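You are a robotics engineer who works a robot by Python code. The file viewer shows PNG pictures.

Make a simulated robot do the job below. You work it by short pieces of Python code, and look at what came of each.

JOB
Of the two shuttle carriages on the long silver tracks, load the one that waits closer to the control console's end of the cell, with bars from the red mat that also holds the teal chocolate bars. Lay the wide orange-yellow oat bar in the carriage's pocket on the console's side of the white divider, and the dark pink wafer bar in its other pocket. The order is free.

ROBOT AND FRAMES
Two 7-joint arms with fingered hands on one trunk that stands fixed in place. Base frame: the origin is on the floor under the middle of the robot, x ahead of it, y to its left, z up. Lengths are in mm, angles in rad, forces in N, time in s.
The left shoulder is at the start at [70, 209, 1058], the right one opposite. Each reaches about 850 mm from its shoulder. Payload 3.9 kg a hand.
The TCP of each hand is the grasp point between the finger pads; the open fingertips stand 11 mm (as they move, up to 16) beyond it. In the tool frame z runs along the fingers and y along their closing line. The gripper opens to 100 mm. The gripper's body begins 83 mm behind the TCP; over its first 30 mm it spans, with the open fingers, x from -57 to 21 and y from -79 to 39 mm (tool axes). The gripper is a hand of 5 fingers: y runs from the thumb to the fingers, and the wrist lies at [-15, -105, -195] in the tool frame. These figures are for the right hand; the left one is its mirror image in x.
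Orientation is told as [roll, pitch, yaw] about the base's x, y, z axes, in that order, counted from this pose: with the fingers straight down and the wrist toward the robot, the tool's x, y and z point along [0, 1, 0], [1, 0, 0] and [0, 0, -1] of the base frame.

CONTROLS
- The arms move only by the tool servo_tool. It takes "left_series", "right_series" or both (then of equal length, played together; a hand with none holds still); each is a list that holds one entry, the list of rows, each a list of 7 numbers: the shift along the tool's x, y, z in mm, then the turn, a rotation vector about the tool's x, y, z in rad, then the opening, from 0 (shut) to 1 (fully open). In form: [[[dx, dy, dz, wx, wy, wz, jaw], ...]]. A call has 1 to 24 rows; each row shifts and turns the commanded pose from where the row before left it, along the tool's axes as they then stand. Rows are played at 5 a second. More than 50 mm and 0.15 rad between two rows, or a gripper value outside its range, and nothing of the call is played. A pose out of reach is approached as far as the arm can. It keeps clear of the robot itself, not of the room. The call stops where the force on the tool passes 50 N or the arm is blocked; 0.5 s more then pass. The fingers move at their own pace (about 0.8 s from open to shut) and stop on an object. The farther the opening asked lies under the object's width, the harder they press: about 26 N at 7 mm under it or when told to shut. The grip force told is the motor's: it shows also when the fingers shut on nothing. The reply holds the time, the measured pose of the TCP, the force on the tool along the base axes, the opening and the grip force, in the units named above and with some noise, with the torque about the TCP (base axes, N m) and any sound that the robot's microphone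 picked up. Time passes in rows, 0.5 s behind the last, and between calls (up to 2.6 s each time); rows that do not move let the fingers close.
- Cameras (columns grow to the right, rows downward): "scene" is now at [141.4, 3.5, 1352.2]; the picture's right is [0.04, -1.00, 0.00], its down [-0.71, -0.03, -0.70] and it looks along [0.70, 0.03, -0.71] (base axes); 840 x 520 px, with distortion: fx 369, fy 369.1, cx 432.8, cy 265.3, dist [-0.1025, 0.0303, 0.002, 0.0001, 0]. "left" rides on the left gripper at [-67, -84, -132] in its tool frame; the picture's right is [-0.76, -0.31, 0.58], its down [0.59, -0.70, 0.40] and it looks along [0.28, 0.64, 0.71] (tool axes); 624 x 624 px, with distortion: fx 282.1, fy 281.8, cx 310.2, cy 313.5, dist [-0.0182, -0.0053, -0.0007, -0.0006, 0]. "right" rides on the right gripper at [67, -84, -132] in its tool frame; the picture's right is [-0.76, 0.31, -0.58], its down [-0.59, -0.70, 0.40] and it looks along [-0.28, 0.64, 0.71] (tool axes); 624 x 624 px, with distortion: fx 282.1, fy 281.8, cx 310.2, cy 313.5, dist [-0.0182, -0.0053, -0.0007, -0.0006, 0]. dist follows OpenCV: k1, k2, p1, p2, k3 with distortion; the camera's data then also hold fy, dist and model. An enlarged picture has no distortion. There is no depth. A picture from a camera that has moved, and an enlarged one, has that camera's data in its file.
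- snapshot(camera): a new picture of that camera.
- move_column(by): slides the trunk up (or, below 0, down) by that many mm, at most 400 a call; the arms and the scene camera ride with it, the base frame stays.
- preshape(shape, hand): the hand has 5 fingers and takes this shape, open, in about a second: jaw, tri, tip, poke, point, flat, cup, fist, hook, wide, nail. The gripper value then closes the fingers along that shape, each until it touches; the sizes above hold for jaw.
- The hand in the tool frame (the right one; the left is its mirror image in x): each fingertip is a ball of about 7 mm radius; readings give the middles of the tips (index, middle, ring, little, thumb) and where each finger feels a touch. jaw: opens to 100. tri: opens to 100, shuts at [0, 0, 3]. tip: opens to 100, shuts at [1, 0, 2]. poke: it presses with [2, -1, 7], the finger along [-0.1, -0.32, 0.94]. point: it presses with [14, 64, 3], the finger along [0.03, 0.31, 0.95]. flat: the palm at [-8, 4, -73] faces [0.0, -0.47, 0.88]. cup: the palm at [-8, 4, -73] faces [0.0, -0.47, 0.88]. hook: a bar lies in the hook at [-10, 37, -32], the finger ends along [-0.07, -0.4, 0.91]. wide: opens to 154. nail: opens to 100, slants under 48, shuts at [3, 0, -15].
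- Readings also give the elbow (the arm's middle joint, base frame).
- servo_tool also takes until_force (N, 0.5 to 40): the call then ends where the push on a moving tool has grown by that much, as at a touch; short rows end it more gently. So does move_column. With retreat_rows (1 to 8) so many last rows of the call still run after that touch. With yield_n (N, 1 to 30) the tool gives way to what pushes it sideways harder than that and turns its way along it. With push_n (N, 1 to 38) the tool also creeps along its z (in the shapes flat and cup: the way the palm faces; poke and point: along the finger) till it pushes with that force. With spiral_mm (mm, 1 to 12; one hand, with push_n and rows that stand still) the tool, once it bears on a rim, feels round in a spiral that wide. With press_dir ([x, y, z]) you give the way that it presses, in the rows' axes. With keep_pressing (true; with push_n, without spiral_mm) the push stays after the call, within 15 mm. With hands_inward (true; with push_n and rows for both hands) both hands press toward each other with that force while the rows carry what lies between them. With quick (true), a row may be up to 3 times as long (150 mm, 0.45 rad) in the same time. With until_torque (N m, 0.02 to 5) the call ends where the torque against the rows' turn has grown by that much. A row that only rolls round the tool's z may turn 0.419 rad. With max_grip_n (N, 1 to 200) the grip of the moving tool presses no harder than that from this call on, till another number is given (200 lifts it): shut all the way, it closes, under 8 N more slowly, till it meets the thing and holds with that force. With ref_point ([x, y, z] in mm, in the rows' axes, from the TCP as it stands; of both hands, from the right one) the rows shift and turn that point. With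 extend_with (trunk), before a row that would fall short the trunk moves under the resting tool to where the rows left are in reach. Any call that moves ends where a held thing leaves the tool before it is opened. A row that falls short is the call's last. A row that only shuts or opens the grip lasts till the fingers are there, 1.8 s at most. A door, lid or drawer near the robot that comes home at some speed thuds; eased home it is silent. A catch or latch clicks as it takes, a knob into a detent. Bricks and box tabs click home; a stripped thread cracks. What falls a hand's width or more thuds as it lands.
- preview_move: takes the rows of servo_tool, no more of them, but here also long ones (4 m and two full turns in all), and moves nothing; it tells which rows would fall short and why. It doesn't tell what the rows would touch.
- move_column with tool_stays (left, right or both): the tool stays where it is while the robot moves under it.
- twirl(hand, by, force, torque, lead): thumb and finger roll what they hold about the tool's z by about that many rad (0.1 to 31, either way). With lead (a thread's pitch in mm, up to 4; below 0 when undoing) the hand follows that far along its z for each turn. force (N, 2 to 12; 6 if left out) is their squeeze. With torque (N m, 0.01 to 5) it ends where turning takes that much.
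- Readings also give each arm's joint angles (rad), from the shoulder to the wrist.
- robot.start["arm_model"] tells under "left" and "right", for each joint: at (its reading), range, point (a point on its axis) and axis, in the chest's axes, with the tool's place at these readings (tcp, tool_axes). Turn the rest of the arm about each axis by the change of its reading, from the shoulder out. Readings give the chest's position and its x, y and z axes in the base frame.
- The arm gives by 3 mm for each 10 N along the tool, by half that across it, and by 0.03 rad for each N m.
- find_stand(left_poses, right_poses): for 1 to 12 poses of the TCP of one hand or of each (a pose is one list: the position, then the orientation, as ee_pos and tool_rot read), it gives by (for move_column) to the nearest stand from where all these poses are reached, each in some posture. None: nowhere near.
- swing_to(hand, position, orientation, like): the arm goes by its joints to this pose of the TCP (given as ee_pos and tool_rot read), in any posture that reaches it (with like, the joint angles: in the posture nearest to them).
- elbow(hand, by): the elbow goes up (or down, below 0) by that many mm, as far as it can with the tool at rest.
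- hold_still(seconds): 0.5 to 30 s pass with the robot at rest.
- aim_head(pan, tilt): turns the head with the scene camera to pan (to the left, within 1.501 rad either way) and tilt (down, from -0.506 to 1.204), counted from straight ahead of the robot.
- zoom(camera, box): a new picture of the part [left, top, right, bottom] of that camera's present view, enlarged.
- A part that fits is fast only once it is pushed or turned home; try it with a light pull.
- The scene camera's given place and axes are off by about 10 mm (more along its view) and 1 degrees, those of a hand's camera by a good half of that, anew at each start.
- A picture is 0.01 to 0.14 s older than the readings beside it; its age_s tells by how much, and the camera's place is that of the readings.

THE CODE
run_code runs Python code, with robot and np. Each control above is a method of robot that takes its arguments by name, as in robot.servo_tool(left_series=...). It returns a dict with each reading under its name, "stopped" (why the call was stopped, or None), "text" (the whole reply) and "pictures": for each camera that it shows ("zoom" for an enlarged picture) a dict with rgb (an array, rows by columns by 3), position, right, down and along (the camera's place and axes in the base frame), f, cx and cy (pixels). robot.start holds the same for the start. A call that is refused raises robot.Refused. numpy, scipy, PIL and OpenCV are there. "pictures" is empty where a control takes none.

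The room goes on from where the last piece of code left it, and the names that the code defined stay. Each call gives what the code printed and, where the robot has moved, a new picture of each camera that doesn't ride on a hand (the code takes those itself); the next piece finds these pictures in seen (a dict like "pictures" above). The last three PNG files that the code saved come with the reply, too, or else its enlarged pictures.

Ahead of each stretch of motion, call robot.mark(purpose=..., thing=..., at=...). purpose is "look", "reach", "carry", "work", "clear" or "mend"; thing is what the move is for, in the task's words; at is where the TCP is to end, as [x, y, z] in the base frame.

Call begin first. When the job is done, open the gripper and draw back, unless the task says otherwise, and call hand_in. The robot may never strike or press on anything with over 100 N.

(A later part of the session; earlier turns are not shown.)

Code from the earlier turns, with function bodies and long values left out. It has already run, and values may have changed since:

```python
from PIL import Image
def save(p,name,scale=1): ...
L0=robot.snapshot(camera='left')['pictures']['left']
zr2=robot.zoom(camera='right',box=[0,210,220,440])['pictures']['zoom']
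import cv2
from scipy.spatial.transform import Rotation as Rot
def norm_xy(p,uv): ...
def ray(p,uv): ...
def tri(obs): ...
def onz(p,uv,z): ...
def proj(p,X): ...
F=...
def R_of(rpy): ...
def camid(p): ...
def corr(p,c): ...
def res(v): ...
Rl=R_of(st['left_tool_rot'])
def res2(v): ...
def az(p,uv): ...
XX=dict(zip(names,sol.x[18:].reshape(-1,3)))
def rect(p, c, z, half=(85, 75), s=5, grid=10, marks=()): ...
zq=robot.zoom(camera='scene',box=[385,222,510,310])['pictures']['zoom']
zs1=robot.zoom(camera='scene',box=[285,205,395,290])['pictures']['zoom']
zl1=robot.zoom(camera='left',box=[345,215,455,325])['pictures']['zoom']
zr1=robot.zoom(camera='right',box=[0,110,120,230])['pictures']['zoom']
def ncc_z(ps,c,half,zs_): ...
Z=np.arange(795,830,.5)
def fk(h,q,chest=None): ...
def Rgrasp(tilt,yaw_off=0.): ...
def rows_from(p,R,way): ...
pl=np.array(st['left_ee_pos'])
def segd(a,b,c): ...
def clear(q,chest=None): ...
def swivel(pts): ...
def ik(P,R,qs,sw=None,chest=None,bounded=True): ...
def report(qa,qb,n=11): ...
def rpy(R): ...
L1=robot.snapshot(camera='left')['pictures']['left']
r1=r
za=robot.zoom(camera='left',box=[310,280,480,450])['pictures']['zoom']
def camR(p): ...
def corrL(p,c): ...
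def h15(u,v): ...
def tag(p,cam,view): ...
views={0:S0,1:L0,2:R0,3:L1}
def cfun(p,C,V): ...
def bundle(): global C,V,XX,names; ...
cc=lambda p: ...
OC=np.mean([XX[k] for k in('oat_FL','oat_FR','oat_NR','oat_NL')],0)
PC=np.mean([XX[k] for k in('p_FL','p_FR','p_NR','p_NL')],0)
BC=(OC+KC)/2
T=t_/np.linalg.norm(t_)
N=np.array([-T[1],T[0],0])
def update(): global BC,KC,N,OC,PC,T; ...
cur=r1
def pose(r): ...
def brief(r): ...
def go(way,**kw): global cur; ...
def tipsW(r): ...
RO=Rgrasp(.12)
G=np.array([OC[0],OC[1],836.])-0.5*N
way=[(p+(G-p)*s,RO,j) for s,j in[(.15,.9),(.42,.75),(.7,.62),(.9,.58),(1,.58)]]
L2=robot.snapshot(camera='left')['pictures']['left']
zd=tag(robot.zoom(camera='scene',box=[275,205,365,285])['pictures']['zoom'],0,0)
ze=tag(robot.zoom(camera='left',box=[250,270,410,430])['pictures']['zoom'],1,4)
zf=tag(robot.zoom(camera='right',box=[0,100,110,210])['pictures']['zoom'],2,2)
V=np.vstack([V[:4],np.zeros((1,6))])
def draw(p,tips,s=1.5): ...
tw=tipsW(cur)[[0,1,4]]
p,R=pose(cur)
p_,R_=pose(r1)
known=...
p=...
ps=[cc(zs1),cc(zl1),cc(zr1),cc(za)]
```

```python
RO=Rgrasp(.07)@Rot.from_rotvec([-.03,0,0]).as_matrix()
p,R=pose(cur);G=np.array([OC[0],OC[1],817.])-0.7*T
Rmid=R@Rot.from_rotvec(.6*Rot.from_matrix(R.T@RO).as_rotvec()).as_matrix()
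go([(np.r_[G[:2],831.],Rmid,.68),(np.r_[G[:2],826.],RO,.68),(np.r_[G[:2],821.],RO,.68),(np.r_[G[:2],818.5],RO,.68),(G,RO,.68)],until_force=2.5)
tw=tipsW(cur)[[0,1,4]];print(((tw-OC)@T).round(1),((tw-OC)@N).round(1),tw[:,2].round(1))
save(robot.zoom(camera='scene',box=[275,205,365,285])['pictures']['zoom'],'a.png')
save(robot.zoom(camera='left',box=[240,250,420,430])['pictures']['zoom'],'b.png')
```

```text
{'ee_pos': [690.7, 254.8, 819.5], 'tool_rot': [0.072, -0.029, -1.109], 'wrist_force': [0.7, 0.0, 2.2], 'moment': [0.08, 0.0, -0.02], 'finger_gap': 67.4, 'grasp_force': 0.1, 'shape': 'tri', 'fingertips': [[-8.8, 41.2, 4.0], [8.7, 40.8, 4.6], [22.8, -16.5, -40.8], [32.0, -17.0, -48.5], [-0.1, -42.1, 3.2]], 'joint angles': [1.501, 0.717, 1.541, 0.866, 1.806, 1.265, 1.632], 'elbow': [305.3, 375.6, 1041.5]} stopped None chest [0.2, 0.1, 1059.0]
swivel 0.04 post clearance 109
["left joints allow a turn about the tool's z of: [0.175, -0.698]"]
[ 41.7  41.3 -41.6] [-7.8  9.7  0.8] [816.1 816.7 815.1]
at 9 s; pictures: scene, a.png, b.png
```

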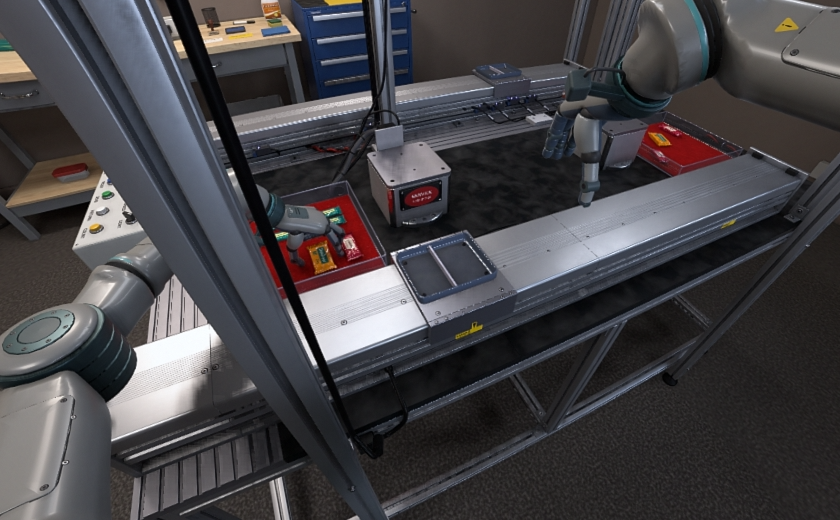

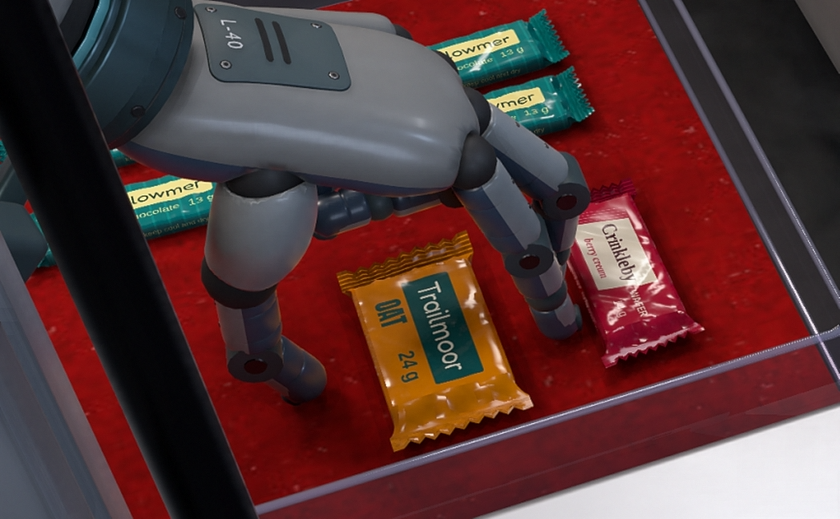

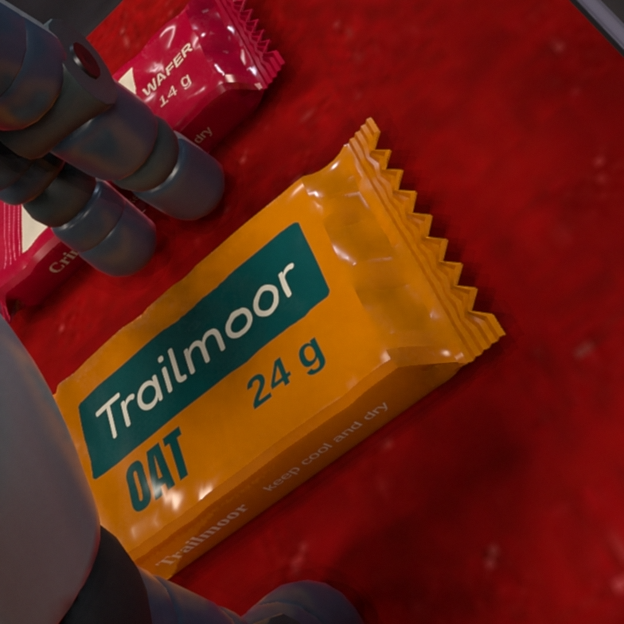

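```python
cur=robot.servo_tool(left_series=[[[0,0,0,0,0,0,0.0],[0,0,0,0,0,0,0.0]]],max_grip_n=8);brief(cur)
tw=tipsW(cur)[[0,1,4]];print(((tw-OC)@T).round(1),((tw-OC)@N).round(1),tw[:,2].round(1))
rg=cur
zg_s=tag(robot.zoom(camera='scene',box=[275,205,365,285])['pictures']['zoom'],0,0);save(zg_s,'a.png')
zg=robot.zoom(camera='left',box=[240,250,420,430])['pictures']['zoom'];save(zg,'b.png',1.5)
save(robot.zoom(camera='right',box=[0,100,110,210])['pictures']['zoom'],'c.png')
```

```text
{'ee_pos': [690.4, 255.1, 819.3], 'tool_rot': [0.071, -0.028, -1.109], 'wrist_force': [-0.1, 0.2, 1.4], 'mean force': [-0.38, 0.47, 2.12], 'moment': [0.07, 0.0, 0.02], 'finger_gap': 33.4, 'grasp_force': 7.8, 'shape': 'tri', 'fingertips': [[-8.7, 20.6, 4.3], [9.2, 20.7, 3.9], [23.2, -17.8, -43.4], [31.6, -16.5, -53.1], [0.8, -32.2, 2.6]], 'touch': [[-8.3, 15.3, 3.8], [8.5, 15.9, 3.9], None, None, [-0.1, -24.6, 2.4]], 'joint angles': [1.501, 0.717, 1.539, 0.867, 1.805, 1.265, 1.634], 'elbow': [305.3, 375.6, 1041.5]} stopped None chest [-0.0, 0.2, 1059.0]
swivel 0.05 post clearance 109
["left joints allow a turn about the tool's z of: [0.175, -0.698]"]
[ 20.7  20.8 -32.1] [-7.8 10.   1.6] [815.  816.6 815.9]
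at 11 s; pictures: scene, a.png, b.png, c.png
```

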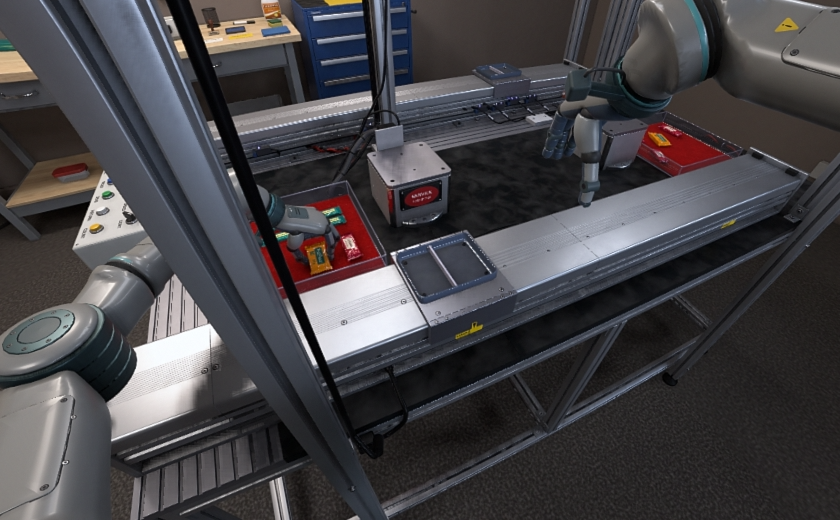

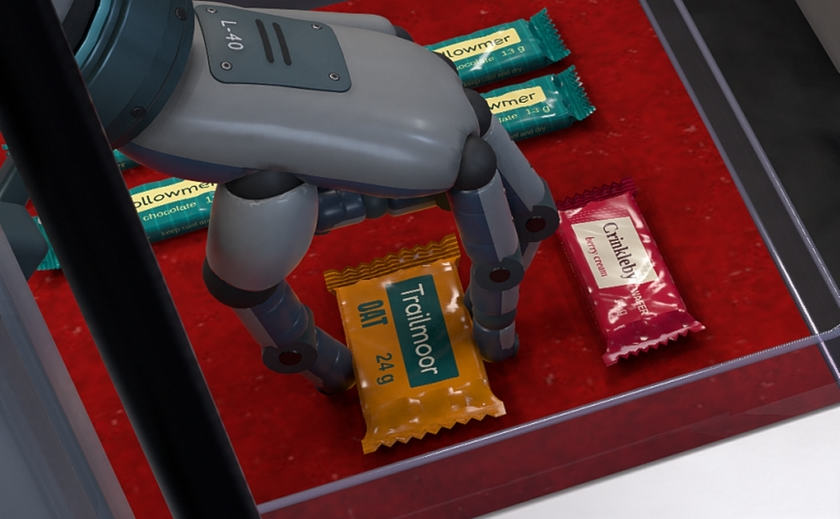

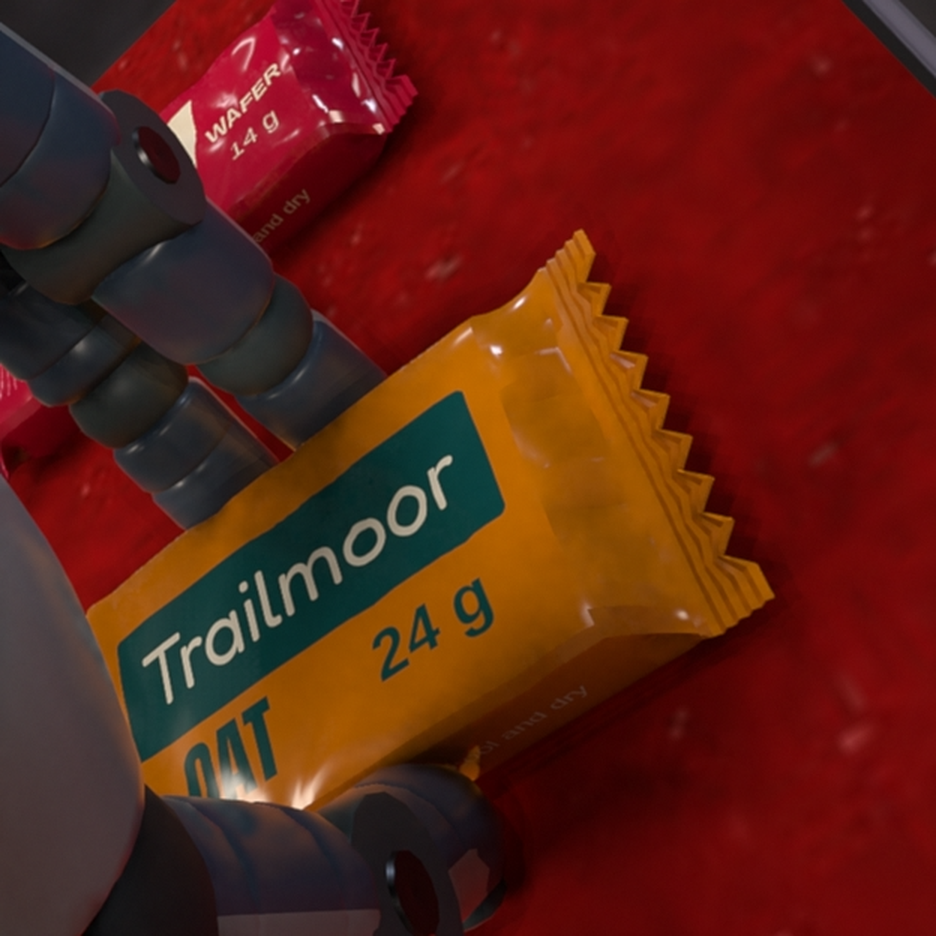

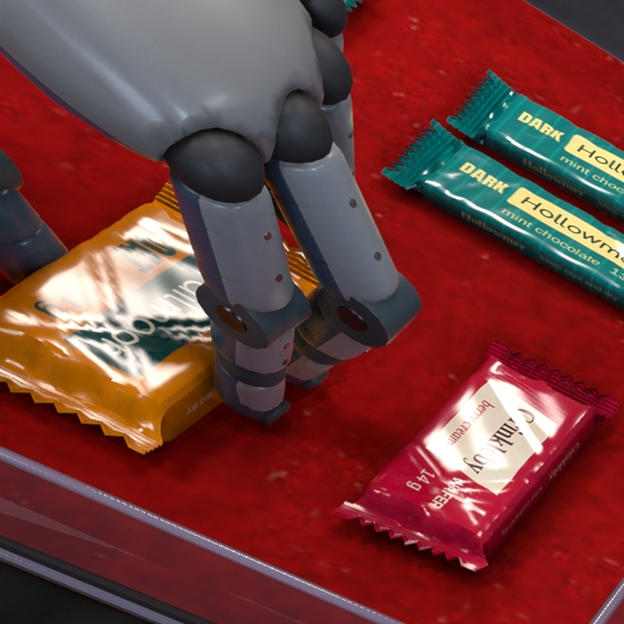

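```python
def bez(Ps,step=42,ease=True):
    Ps=[np.array(a,float) for a in Ps];s=np.linspace(0,1,400)[:,None]
    c=(1-s)**3*Ps[0]+3*(1-s)**2*s*Ps[1]+3*(1-s)*s**2*Ps[2]+s**3*Ps[3]
    L=np.r_[0,np.cumsum(np.linalg.norm(np.diff(c,axis=0),axis=1))]
    n=max(int(np.ceil(L[-1]/step))+2,4);w=np.ones(n);w[0]=w[-1]=.3;w[1]=w[-2]=.7
    d=np.cumsum(w)/w.sum()*L[-1]
    return [np.array([np.interp(x,L,c[:,i]) for i in range(3)]) for x in d]
p,R=pose(cur)
HP=PC-29*T+0.9*N;HP[2]=964.
pts_=bez([p,p+[0,0,150],HP+[35,60,70],HP],step=38)
for a in pts_:print(a.round(0),'n',round(a@N),'t',round(a@T))
print('carriage far edge n',PC@N+75,'t',PC@T)
way=[(a,RO,0.) for a in pts_]
pv=robot.preview_move(left_series=[rows_from(p,R,way)]);print(pv['text'])
```

```text
[690. 255. 831.] n 731 t 80
[688. 251. 856.] n 728 t 82
[681. 240. 891.] n 717 t 89
[670. 222. 922.] n 699 t 100
[656. 198. 948.] n 676 t 115
[640. 171. 968.] n 649 t 132
[622. 142. 982.] n 620 t 150
[603. 110. 991.] n 589 t 170
[584.  78. 992.] n 558 t 190
[566.  47. 984.] n 527 t 210
[554.  27. 971.] n 508 t 223
[550.  20. 964.] n 501 t 227
carriage far edge n 575.0246091444076 t 256.1725972167557
every row is in reach
left fingertips at the last pose, as now bent (base frame): [[551.0, 0.0, 958.0], [567.0, 6.0, 960.0], [558.0, 47.0, 1007.0], [566.0, 50.0, 1017.0], [536.0, 49.0, 958.0]]
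at 11 s; pictures: scene
```

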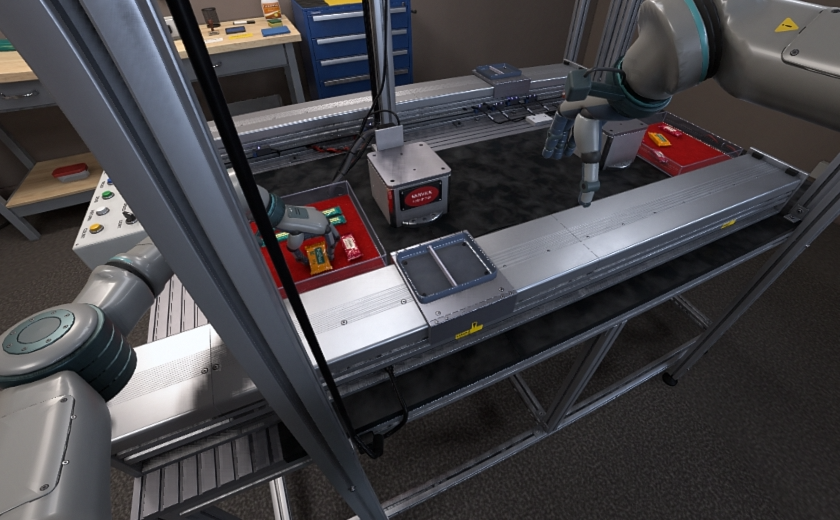

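```python
robot.mark(purpose='carry',thing='wide orange-yellow oat bar',at=[float(HP[0]),float(HP[1]),942.])
go(way);r3=cur
zh_s=tag(robot.zoom(camera='scene',box=[375,190,515,310])['pictures']['zoom'],0,0);save(zh_s,'a.png',1.5)
zh_l=robot.zoom(camera='left',box=[220,210,480,470])['pictures']['zoom'];save(zh_l,'b.png',1.5)
zh_r=tag(robot.zoom(camera='right',box=[0,190,210,400])['pictures']['zoom'],2,2);save(zh_r,'c.png',1.5)
```

```text
{'ee_pos': [547.3, 20.0, 961.7], 'tool_rot': [0.07, -0.034, -1.116], 'wrist_force': [0.5, 0.5, 0.3], 'moment': [-0.03, 0.01, -0.02], 'finger_gap': 31.7, 'grasp_force': 8.1, 'shape': 'tri', 'fingertips': [[-7.6, 19.3, 3.5], [7.6, 20.9, 4.1], [22.7, -20.5, -53.8], [32.7, -16.8, -62.0], [0.3, -30.2, 2.6]], 'touch': [[-8.4, 15.0, 4.2], [9.4, 16.4, 4.0], None, None, [0.0, -24.8, 3.9]], 'joint angles': [1.815, 0.757, 1.539, 1.744, 1.478, 1.162, 2.674], 'elbow': [295.1, 384.4, 1112.4]} stopped None chest [0.4, 0.2, 1058.3]
swivel 0.07 post clearance 62
["left joints allow a turn about the tool's z of: [5.934, -0.175]"]
at 14 s; pictures: scene, a.png, b.png, c.png
```

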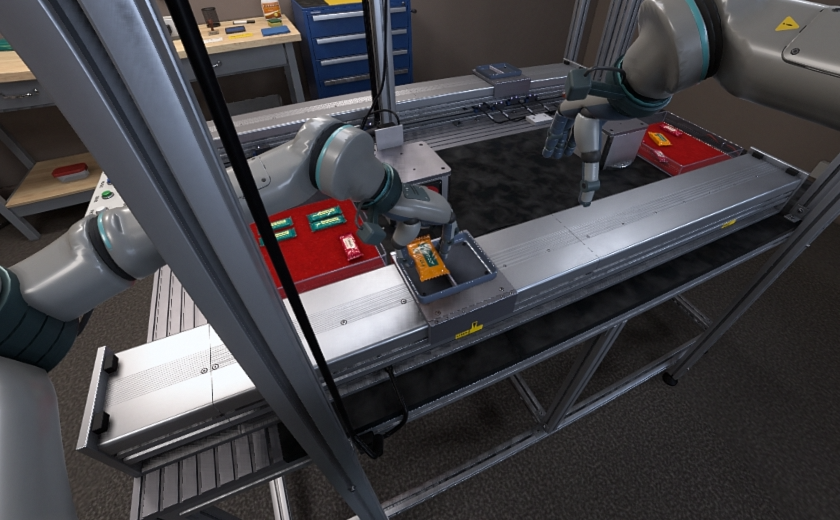

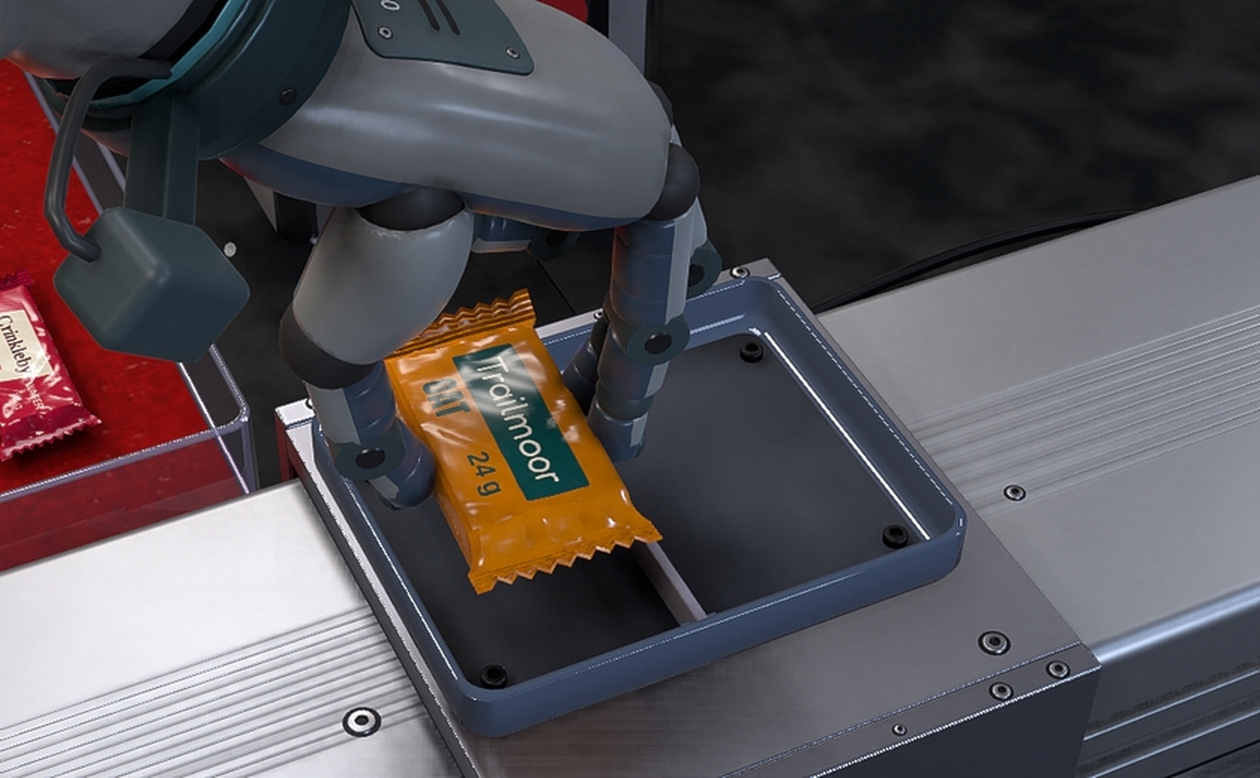

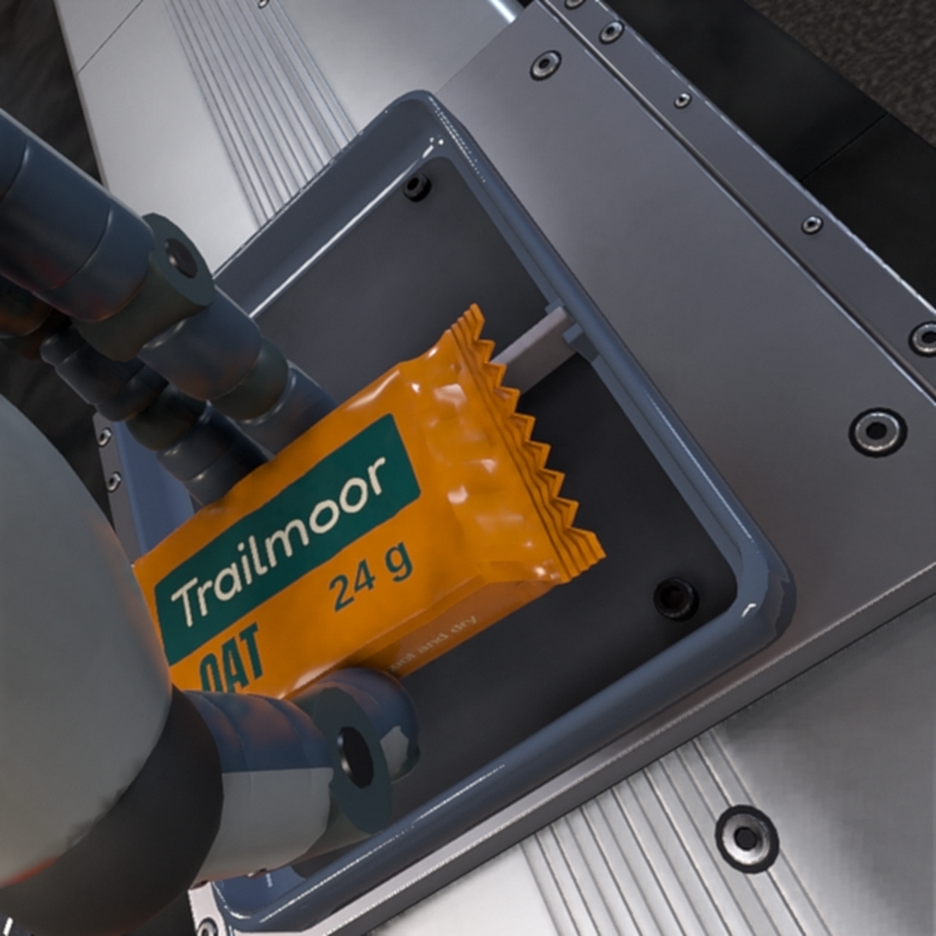

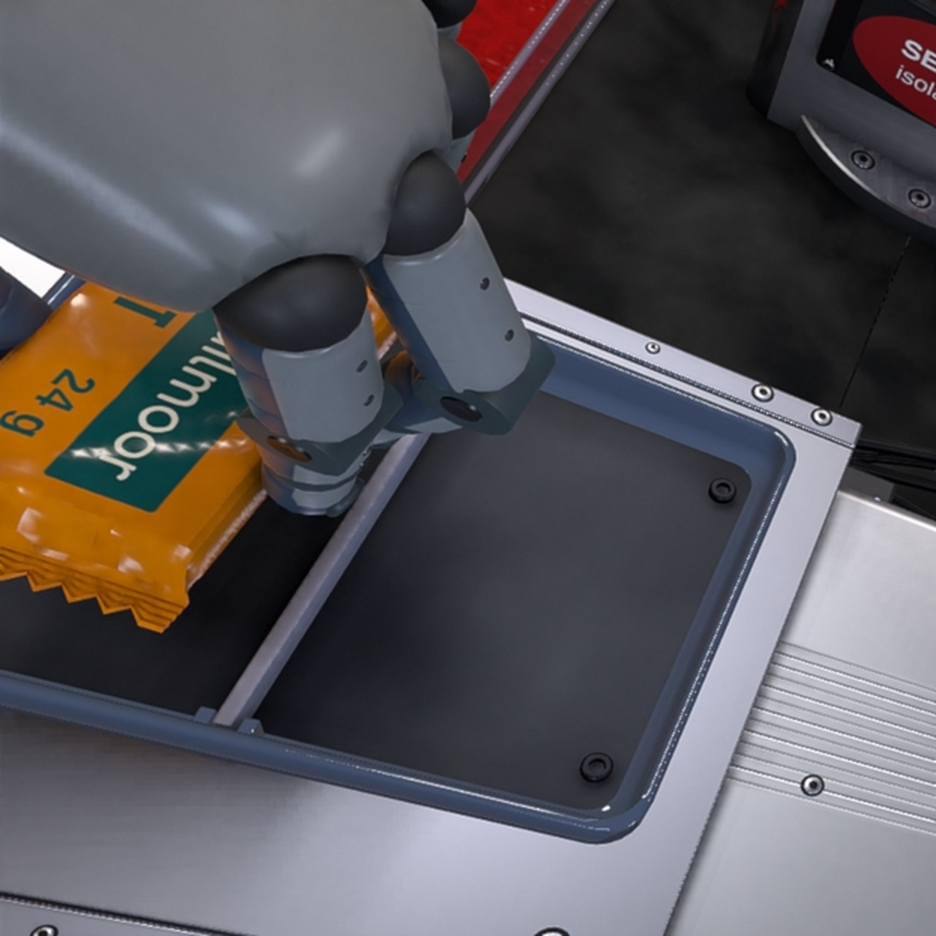

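```python
tag(zh_l,1,5);views[5]=zh_l
for k,uv in dict(p_NL=(673,599),p_NR=(414,186),c_big=(544,65),c_n2=(612,31),c_n3=(683,100),c_n4=(812,224),trk_L=(746,838)).items():F[k].append((zh_l,h15(*uv)))
for k,uv in dict(p_NL=(493,675),p_NR=(895,535),p_FR=(751,351),c_big=(993,642),trk_L=(361,721)).items():F[k].append((zh_s,h15(*uv)))
F['h_NR']=[(zh_s,h15(662,538)),(zh_l,h15(474,303)),(zh_r,h15(163,633))]
F['h_NL']=[(zh_s,h15(478,595)),(zh_l,h15(606,557))]
F['h_l3']=[(zh_s,h15(589,486)),(zh_l,h15(391,413)),(zh_r,h15(154,513))]
F['h_l4']=[(zh_s,h15(526,501)),(zh_l,h15(422,498)),(zh_r,h15(43,472))]
F['h_l2']=[(zh_s,h15(510,343)),(zh_l,h15(154,586))]
F['div_near']=[(zh_l,h15(564,309)),(zh_r,h15(222,724))]
bundle();update()
def rel(P): return np.array([(P-PC)@T,(P-PC)@N,P[2]]).round(1)
for k in XX:
    if k[:2] in('h_','di','p_'):print(k,rel(XX[k]))
print('ref bar frame:')
for k in('oat_NR','oat_NL','oat_FR','oat_FL','lab_o3','lab_o4','lab_o2'):print(k,((XX[k]-OC)@T).round(1),((XX[k]-OC)@N).round(1),XX[k][2].round(1))
print('tcp',rel(pose(cur)[0]),[rel(a) for a in tipsW(cur)[[0,1,4]]])
Image.fromarray(np.hstack([rect(cc(zq),PC,936),rect(cc(zr2),PC,936)])).save('b.png')
```

```text
64.99351883245961 442
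[[ -0.5693  -0.496    6.0114  -0.0017   0.0011  -0.0101]
 [  3.2044   2.7561 -11.8718  -0.0039   0.013    0.0001]
 [ -2.3188   1.0123   7.2836   0.0043   0.0163   0.0057]]
[[-0.0028 -0.0025  0.0283 -0.      0.     -0.0003]
 [-0.9096 -0.3274  0.1185 -0.0001  0.0012 -0.0009]
 [-0.0159  0.007   0.0432  0.0003  0.0007  0.0003]
 [ 0.0264 -0.9638 -1.0006 -0.0005  0.0019  0.0002]
 [ 0.4335  0.2591  0.2132  0.0004 -0.0013  0.0015]
 [ 0.1164 -0.1102  0.3801 -0.0005 -0.0006 -0.0007]]
c_s1 [600.5  77.9 919.8] [0.7 0.4 0.7]
c_s6 [658.  -36.8 919.4] [0.8 0.5 0.8]
p_FL [571.3  59.9 924.2] [0.7 0.4 0.8]
p_FR [619.9 -38.6 924.2] [0.8 0.5 0.8]
p_NR [552.3 -72.7 924.1] [0.8 0.5 0.8]
p_NL [503.3  25.9 924.2] [0.7 0.5 0.8]
div_far [603.7  21.3 932.2] [0.9 0.4 1. ]
oat_FL [719.1 294.6 817.5] [1.  0.7 1.2]
oat_FR [739.5 254.5 820.1] [0.9 0.5 0.9]
oat_NR [660.6 215.  815.8] [0.6 0.5 0.8]
oat_NL [640.5 255.3 814.1] [0.8 0.5 1.3]
pk_FL [759.  234.9 813.9] [1.  0.5 1. ]
pk_FR [773.6 204.6 815.3] [1.1 0.7 1.2]
pk_NR [695.7 165.2 817.5] [0.8 0.6 1.1]
pk_NL [680.2 195.5 814. ] [0.7 0.5 0.9]
tray_NRtop [671.2 112.  845.8] [1.4 0.9 1.8]
tab [290.5 220.2 789.9] [0.7 0.9 2.4]
lab_o1 [712.1 269.8 819.9] [0.9 0.4 1. ]
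lab_o2 [718.8 256.1 819.7] [0.9 0.4 1. ]
lab_o3 [671.7 232.8 819.9] [0.7 0.4 0.8]
lab_o4 [665.2 246.4 819.2] [0.7 0.4 1. ]
lab_p1 [745.  219.6 817.5] [1.1 0.5 1.2]
lab_p2 [749.3 201.5 819.1] [1.  0.5 1.2]
lab_p4 [713.4 203.7 816.7] [0.9 0.5 1.1]
div_near [513.9 -23.8 933.3] [0.8 0.5 1. ]
[689.9368 254.8431 816.877 ] [727.1251 200.0492 815.1695] [561.6927  -6.3713 924.186 ] [ 0.4453 -0.8954  0.    ]
p_FL [-55.   38.1 924.2]
p_FR [ 54.8  37.8 924.2]
p_NR [ 55.2 -38.  924.1]
p_NL [-54.9 -37.9 924.2]
div_far [ -6.   49.9 932.2]
h_NR [-14.5 -44.  959.6]
h_NL [-59.7 -41.1 958.3]
h_l3 [-24.3 -25.5 963.8]
h_l4 [-39.9 -24.3 964.1]
h_l2 [-21.3  26.6 964.5]
div_near [ -5.7 -50.6 933.3]
ref bar frame:
oat_NR 22.6 -44.0 815.8
oat_NL -22.4 -44.1 814.1
oat_FR 22.4 44.2 820.1
oat_FL -22.6 43.9 817.5
lab_o3 11.6 -26.2 819.9
lab_o4 -3.4 -25.9 819.2
lab_o2 11.8 26.4 819.7
tcp [-30.   -1.1 961.7] [array([-10.6,  -8.6, 958.3]), array([ -9. ,   6.6, 958.9]), array([-60.1,  -0.5, 958.1])]
at 14 s; pictures: b.png
```

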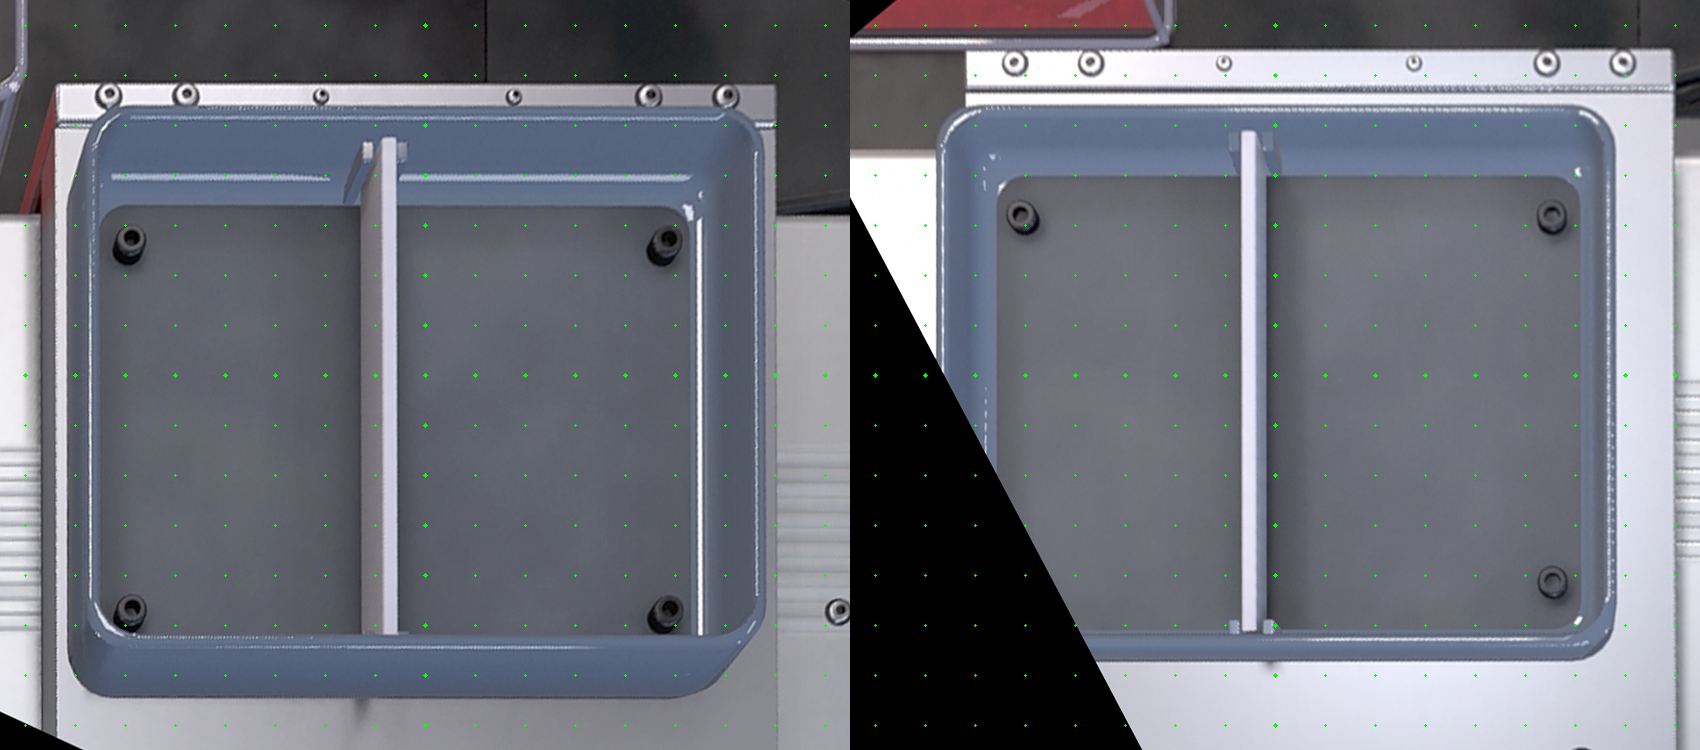

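```python
p,R=pose(cur)
bc=PC-34.55*T+1.25*N;bc[2]=p[2]
Rz=Rot.from_rotvec([0,0,.057]).as_matrix()
G=PC-33.0*T+0*N+Rz@(p-bc);G[2]=942.5
RP=Rz@R
Rm=Rot.from_rotvec([0,0,.035]).as_matrix()@R
w=lambda z:np.r_[G[:2],z]
go([((p+w(p[2]))/2-[0,0,4],Rm,0.),(w(953),RP,0.),(w(948),RP,0.),(w(945),RP,0.),(w(942.5),RP,0.)],until_force=2)
print('tcp',rel(pose(cur)[0]),[rel(a) for a in tipsW(cur)[[0,1,4]]])
zi_s=tag(robot.zoom(camera='scene',box=[375,200,515,320])['pictures']['zoom'],0,0);save(zi_s,'a.png',1.5)
zi_l=robot.zoom(camera='left',box=[220,210,480,470])['pictures']['zoom'];save(zi_l,'b.png',1.5)
zi_r=tag(robot.zoom(camera='right',box=[0,190,210,400])['pictures']['zoom'],2,2);save(zi_r,'c.png',1.5)
```

```text
{'ee_pos': [549.8, 18.4, 943.7], 'tool_rot': [0.069, -0.038, -1.056], 'wrist_force': [0.1, 0.1, 1.2], 'moment': [-0.02, -0.02, 0.02], 'finger_gap': 31.7, 'grasp_force': 8.1, 'shape': 'tri', 'fingertips': [[-8.8, 20.3, 4.1], [7.6, 20.9, 4.1], [22.7, -20.5, -53.8], [32.7, -16.8, -62.0], [0.3, -30.2, 2.6]], 'touch': [[-7.8, 15.3, 3.8], [7.6, 17.1, 5.9], None, None, [-0.4, -25.9, 3.1]], 'joint angles': [1.799, 0.763, 1.511, 1.777, 1.415, 1.114, 2.787], 'elbow': [291.5, 387.4, 1106.6]} stopped None chest [0.3, 0.2, 1058.3]
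swivel 0.08 post clearance 58
["left joints allow a turn about the tool's z of: [5.934, -0.175]"]
tcp [-27.5   0.4 943.7] [array([ -6.6,  -7. , 939.8]), array([ -6.9,   9.4, 940.9]), array([-57.5,  -0.7, 940. ])]
at 16 s; pictures: scene, a.png, b.png, c.png
```

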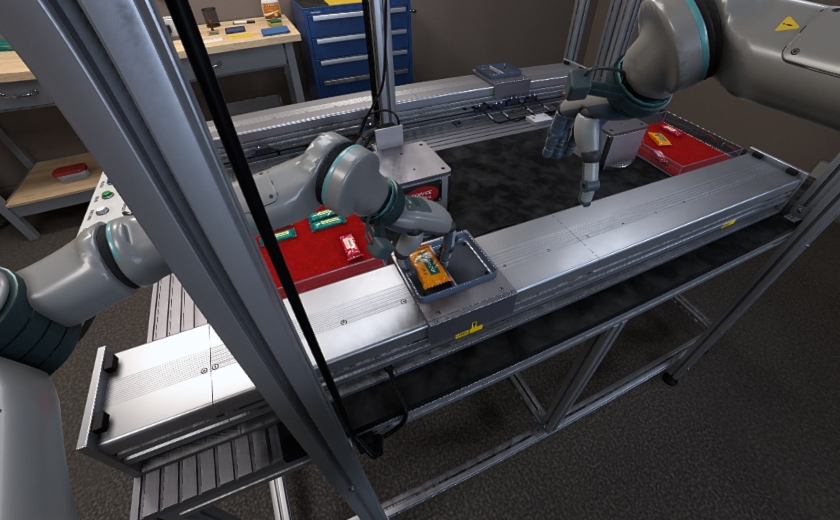

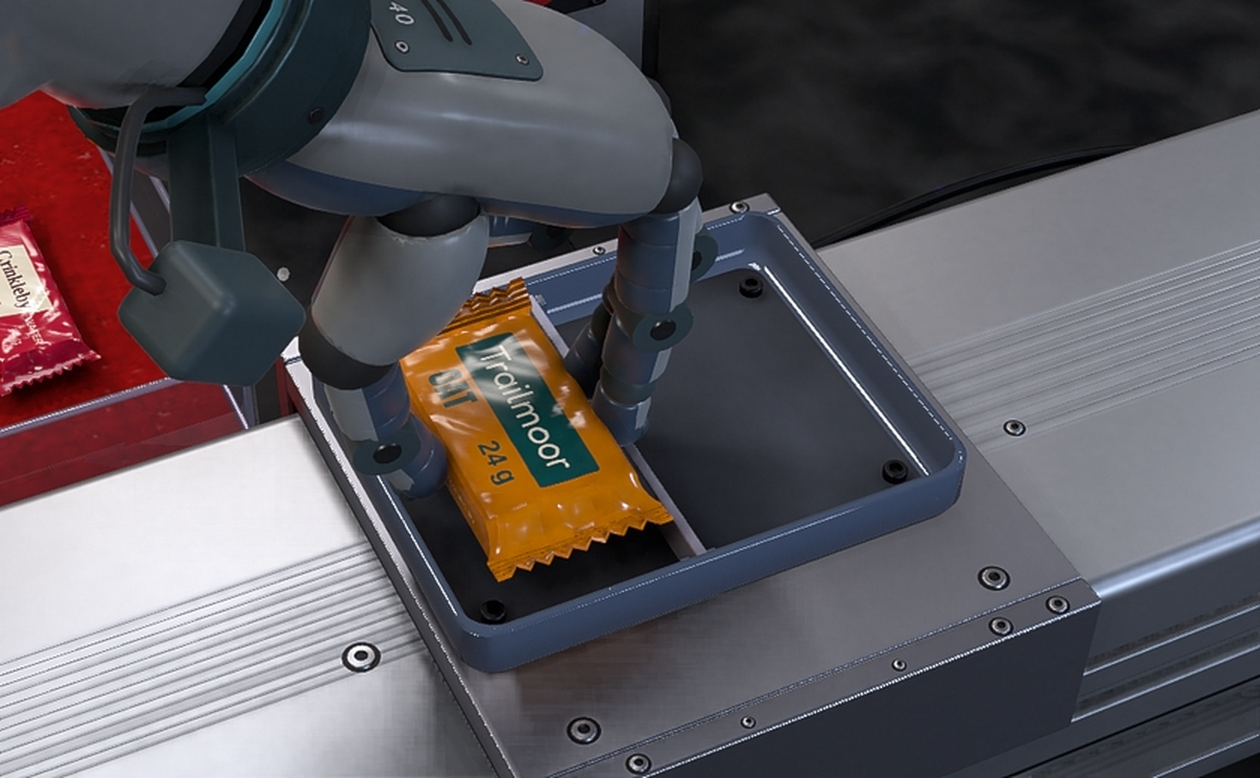

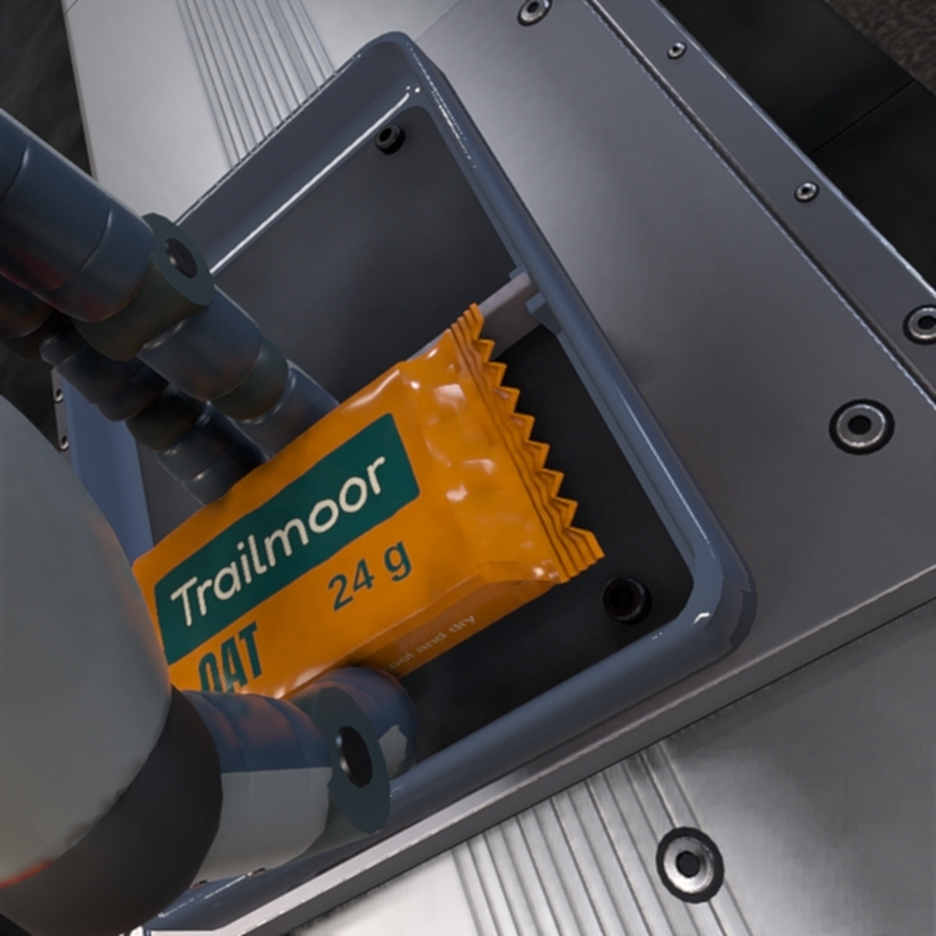

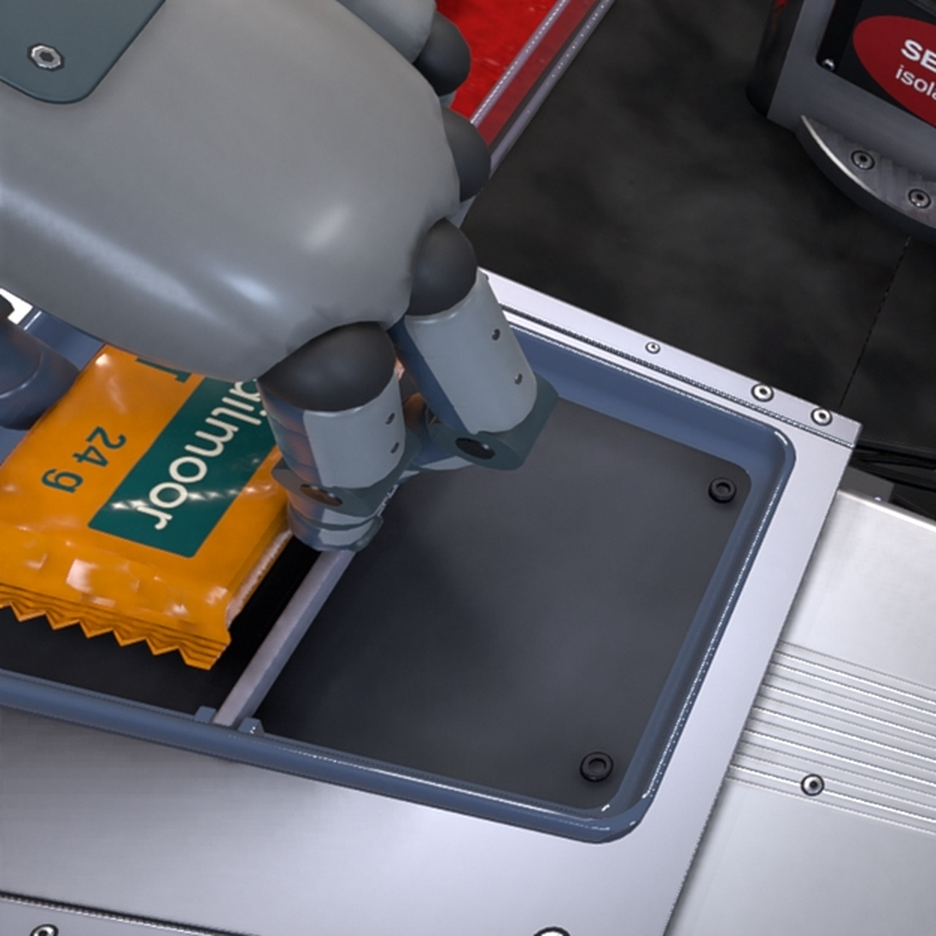

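```python
tag(zi_l,1,6);V=np.vstack([V[:6],np.zeros((4,6))])
def tr(obs): 
    X,r=tri([(cc(p),h15(*uv)) for p,uv in obs]);return rel(X),r
print('NR',tr([(zi_s,(673,520)),(zi_l,(474,303)),(zi_r,(207,670))]))
print('NL',tr([(zi_s,(499,582)),(zi_l,(605,557))]))
print('l3',tr([(zi_s,(600,471)),(zi_l,(391,413)),(zi_r,(192,558))]))
print('l2',tr([(zi_s,(511,331)),(zi_l,(154,586))]))
print('screw NL',tr([(zi_s,(491,610)),(zi_l,(624,600))]),'NR',tr([(zi_s,(895,470)),(zi_l,(387,137)),(zi_r,(596,767))]))
```

```text
NR (array([-10.6, -43.5, 941.1]), [0.3, 0.3, 0.1])
NL (array([-56.2, -43.9, 941.3]), [0.4, 0.4])
l3 (array([-21.2, -25.4, 945.1]), [0.4, 0.6, 0.2])
l2 (array([-20.3,  28.1, 944.3]), [0.7, 0.7])
screw NL (array([-56.3, -39.5, 926.7]), [0.1, 0.1]) NR (array([ 55.2, -38.1, 923.6]), [0.4, 0.3, 0.1])
at 16 s; pictures: none, as the robot has not moved
```

```python
robot.mark(purpose='clear',thing='wide orange-yellow oat bar',at=[float(G[0]),float(G[1]),946.])
p,R=pose(cur)
go([(p+[0,0,.5],R,.42),(p+[0,0,1.5],R,.5),(p+[0,0,3],R,.55)])
zi_s=tag(robot.zoom(camera='scene',box=[375,200,515,320])['pictures']['zoom'],0,0);save(zi_s,'a.png',1.5)
zi_l=robot.zoom(camera='left',box=[220,210,480,470])['pictures']['zoom'];save(zi_l,'b.png',1.5)
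zi_r=tag(robot.zoom(camera='right',box=[0,190,210,400])['pictures']['zoom'],2,2);save(zi_r,'c.png',1.5)
```

```text
{'ee_pos': [551.0, 17.6, 947.8], 'tool_rot': [0.069, -0.035, -1.055], 'wrist_force': [3.2, -5.1, 3.7], 'moment': [0.02, -0.01, 0.02], 'finger_gap': 66.7, 'grasp_force': 0.1, 'shape': 'tri', 'fingertips': [[-8.5, 35.0, 3.8], [8.4, 34.5, 3.8], [23.7, -17.1, -43.4], [33.1, -16.7, -50.4], [-0.2, -36.7, 3.5]], 'touch': [None, None, None, None, [-4.4, -41.1, 9.6]], 'joint angles': [1.806, 0.759, 1.515, 1.772, 1.419, 1.121, 2.786], 'elbow': [294.9, 385.4, 1112.4]} stopped None chest [1.1, -2.5, 1057.7]
swivel 0.08 post clearance 57
["left joints allow a turn about the tool's z of: [5.934, -0.175]"]
at 19 s; pictures: scene, a.png, b.png, c.png
```

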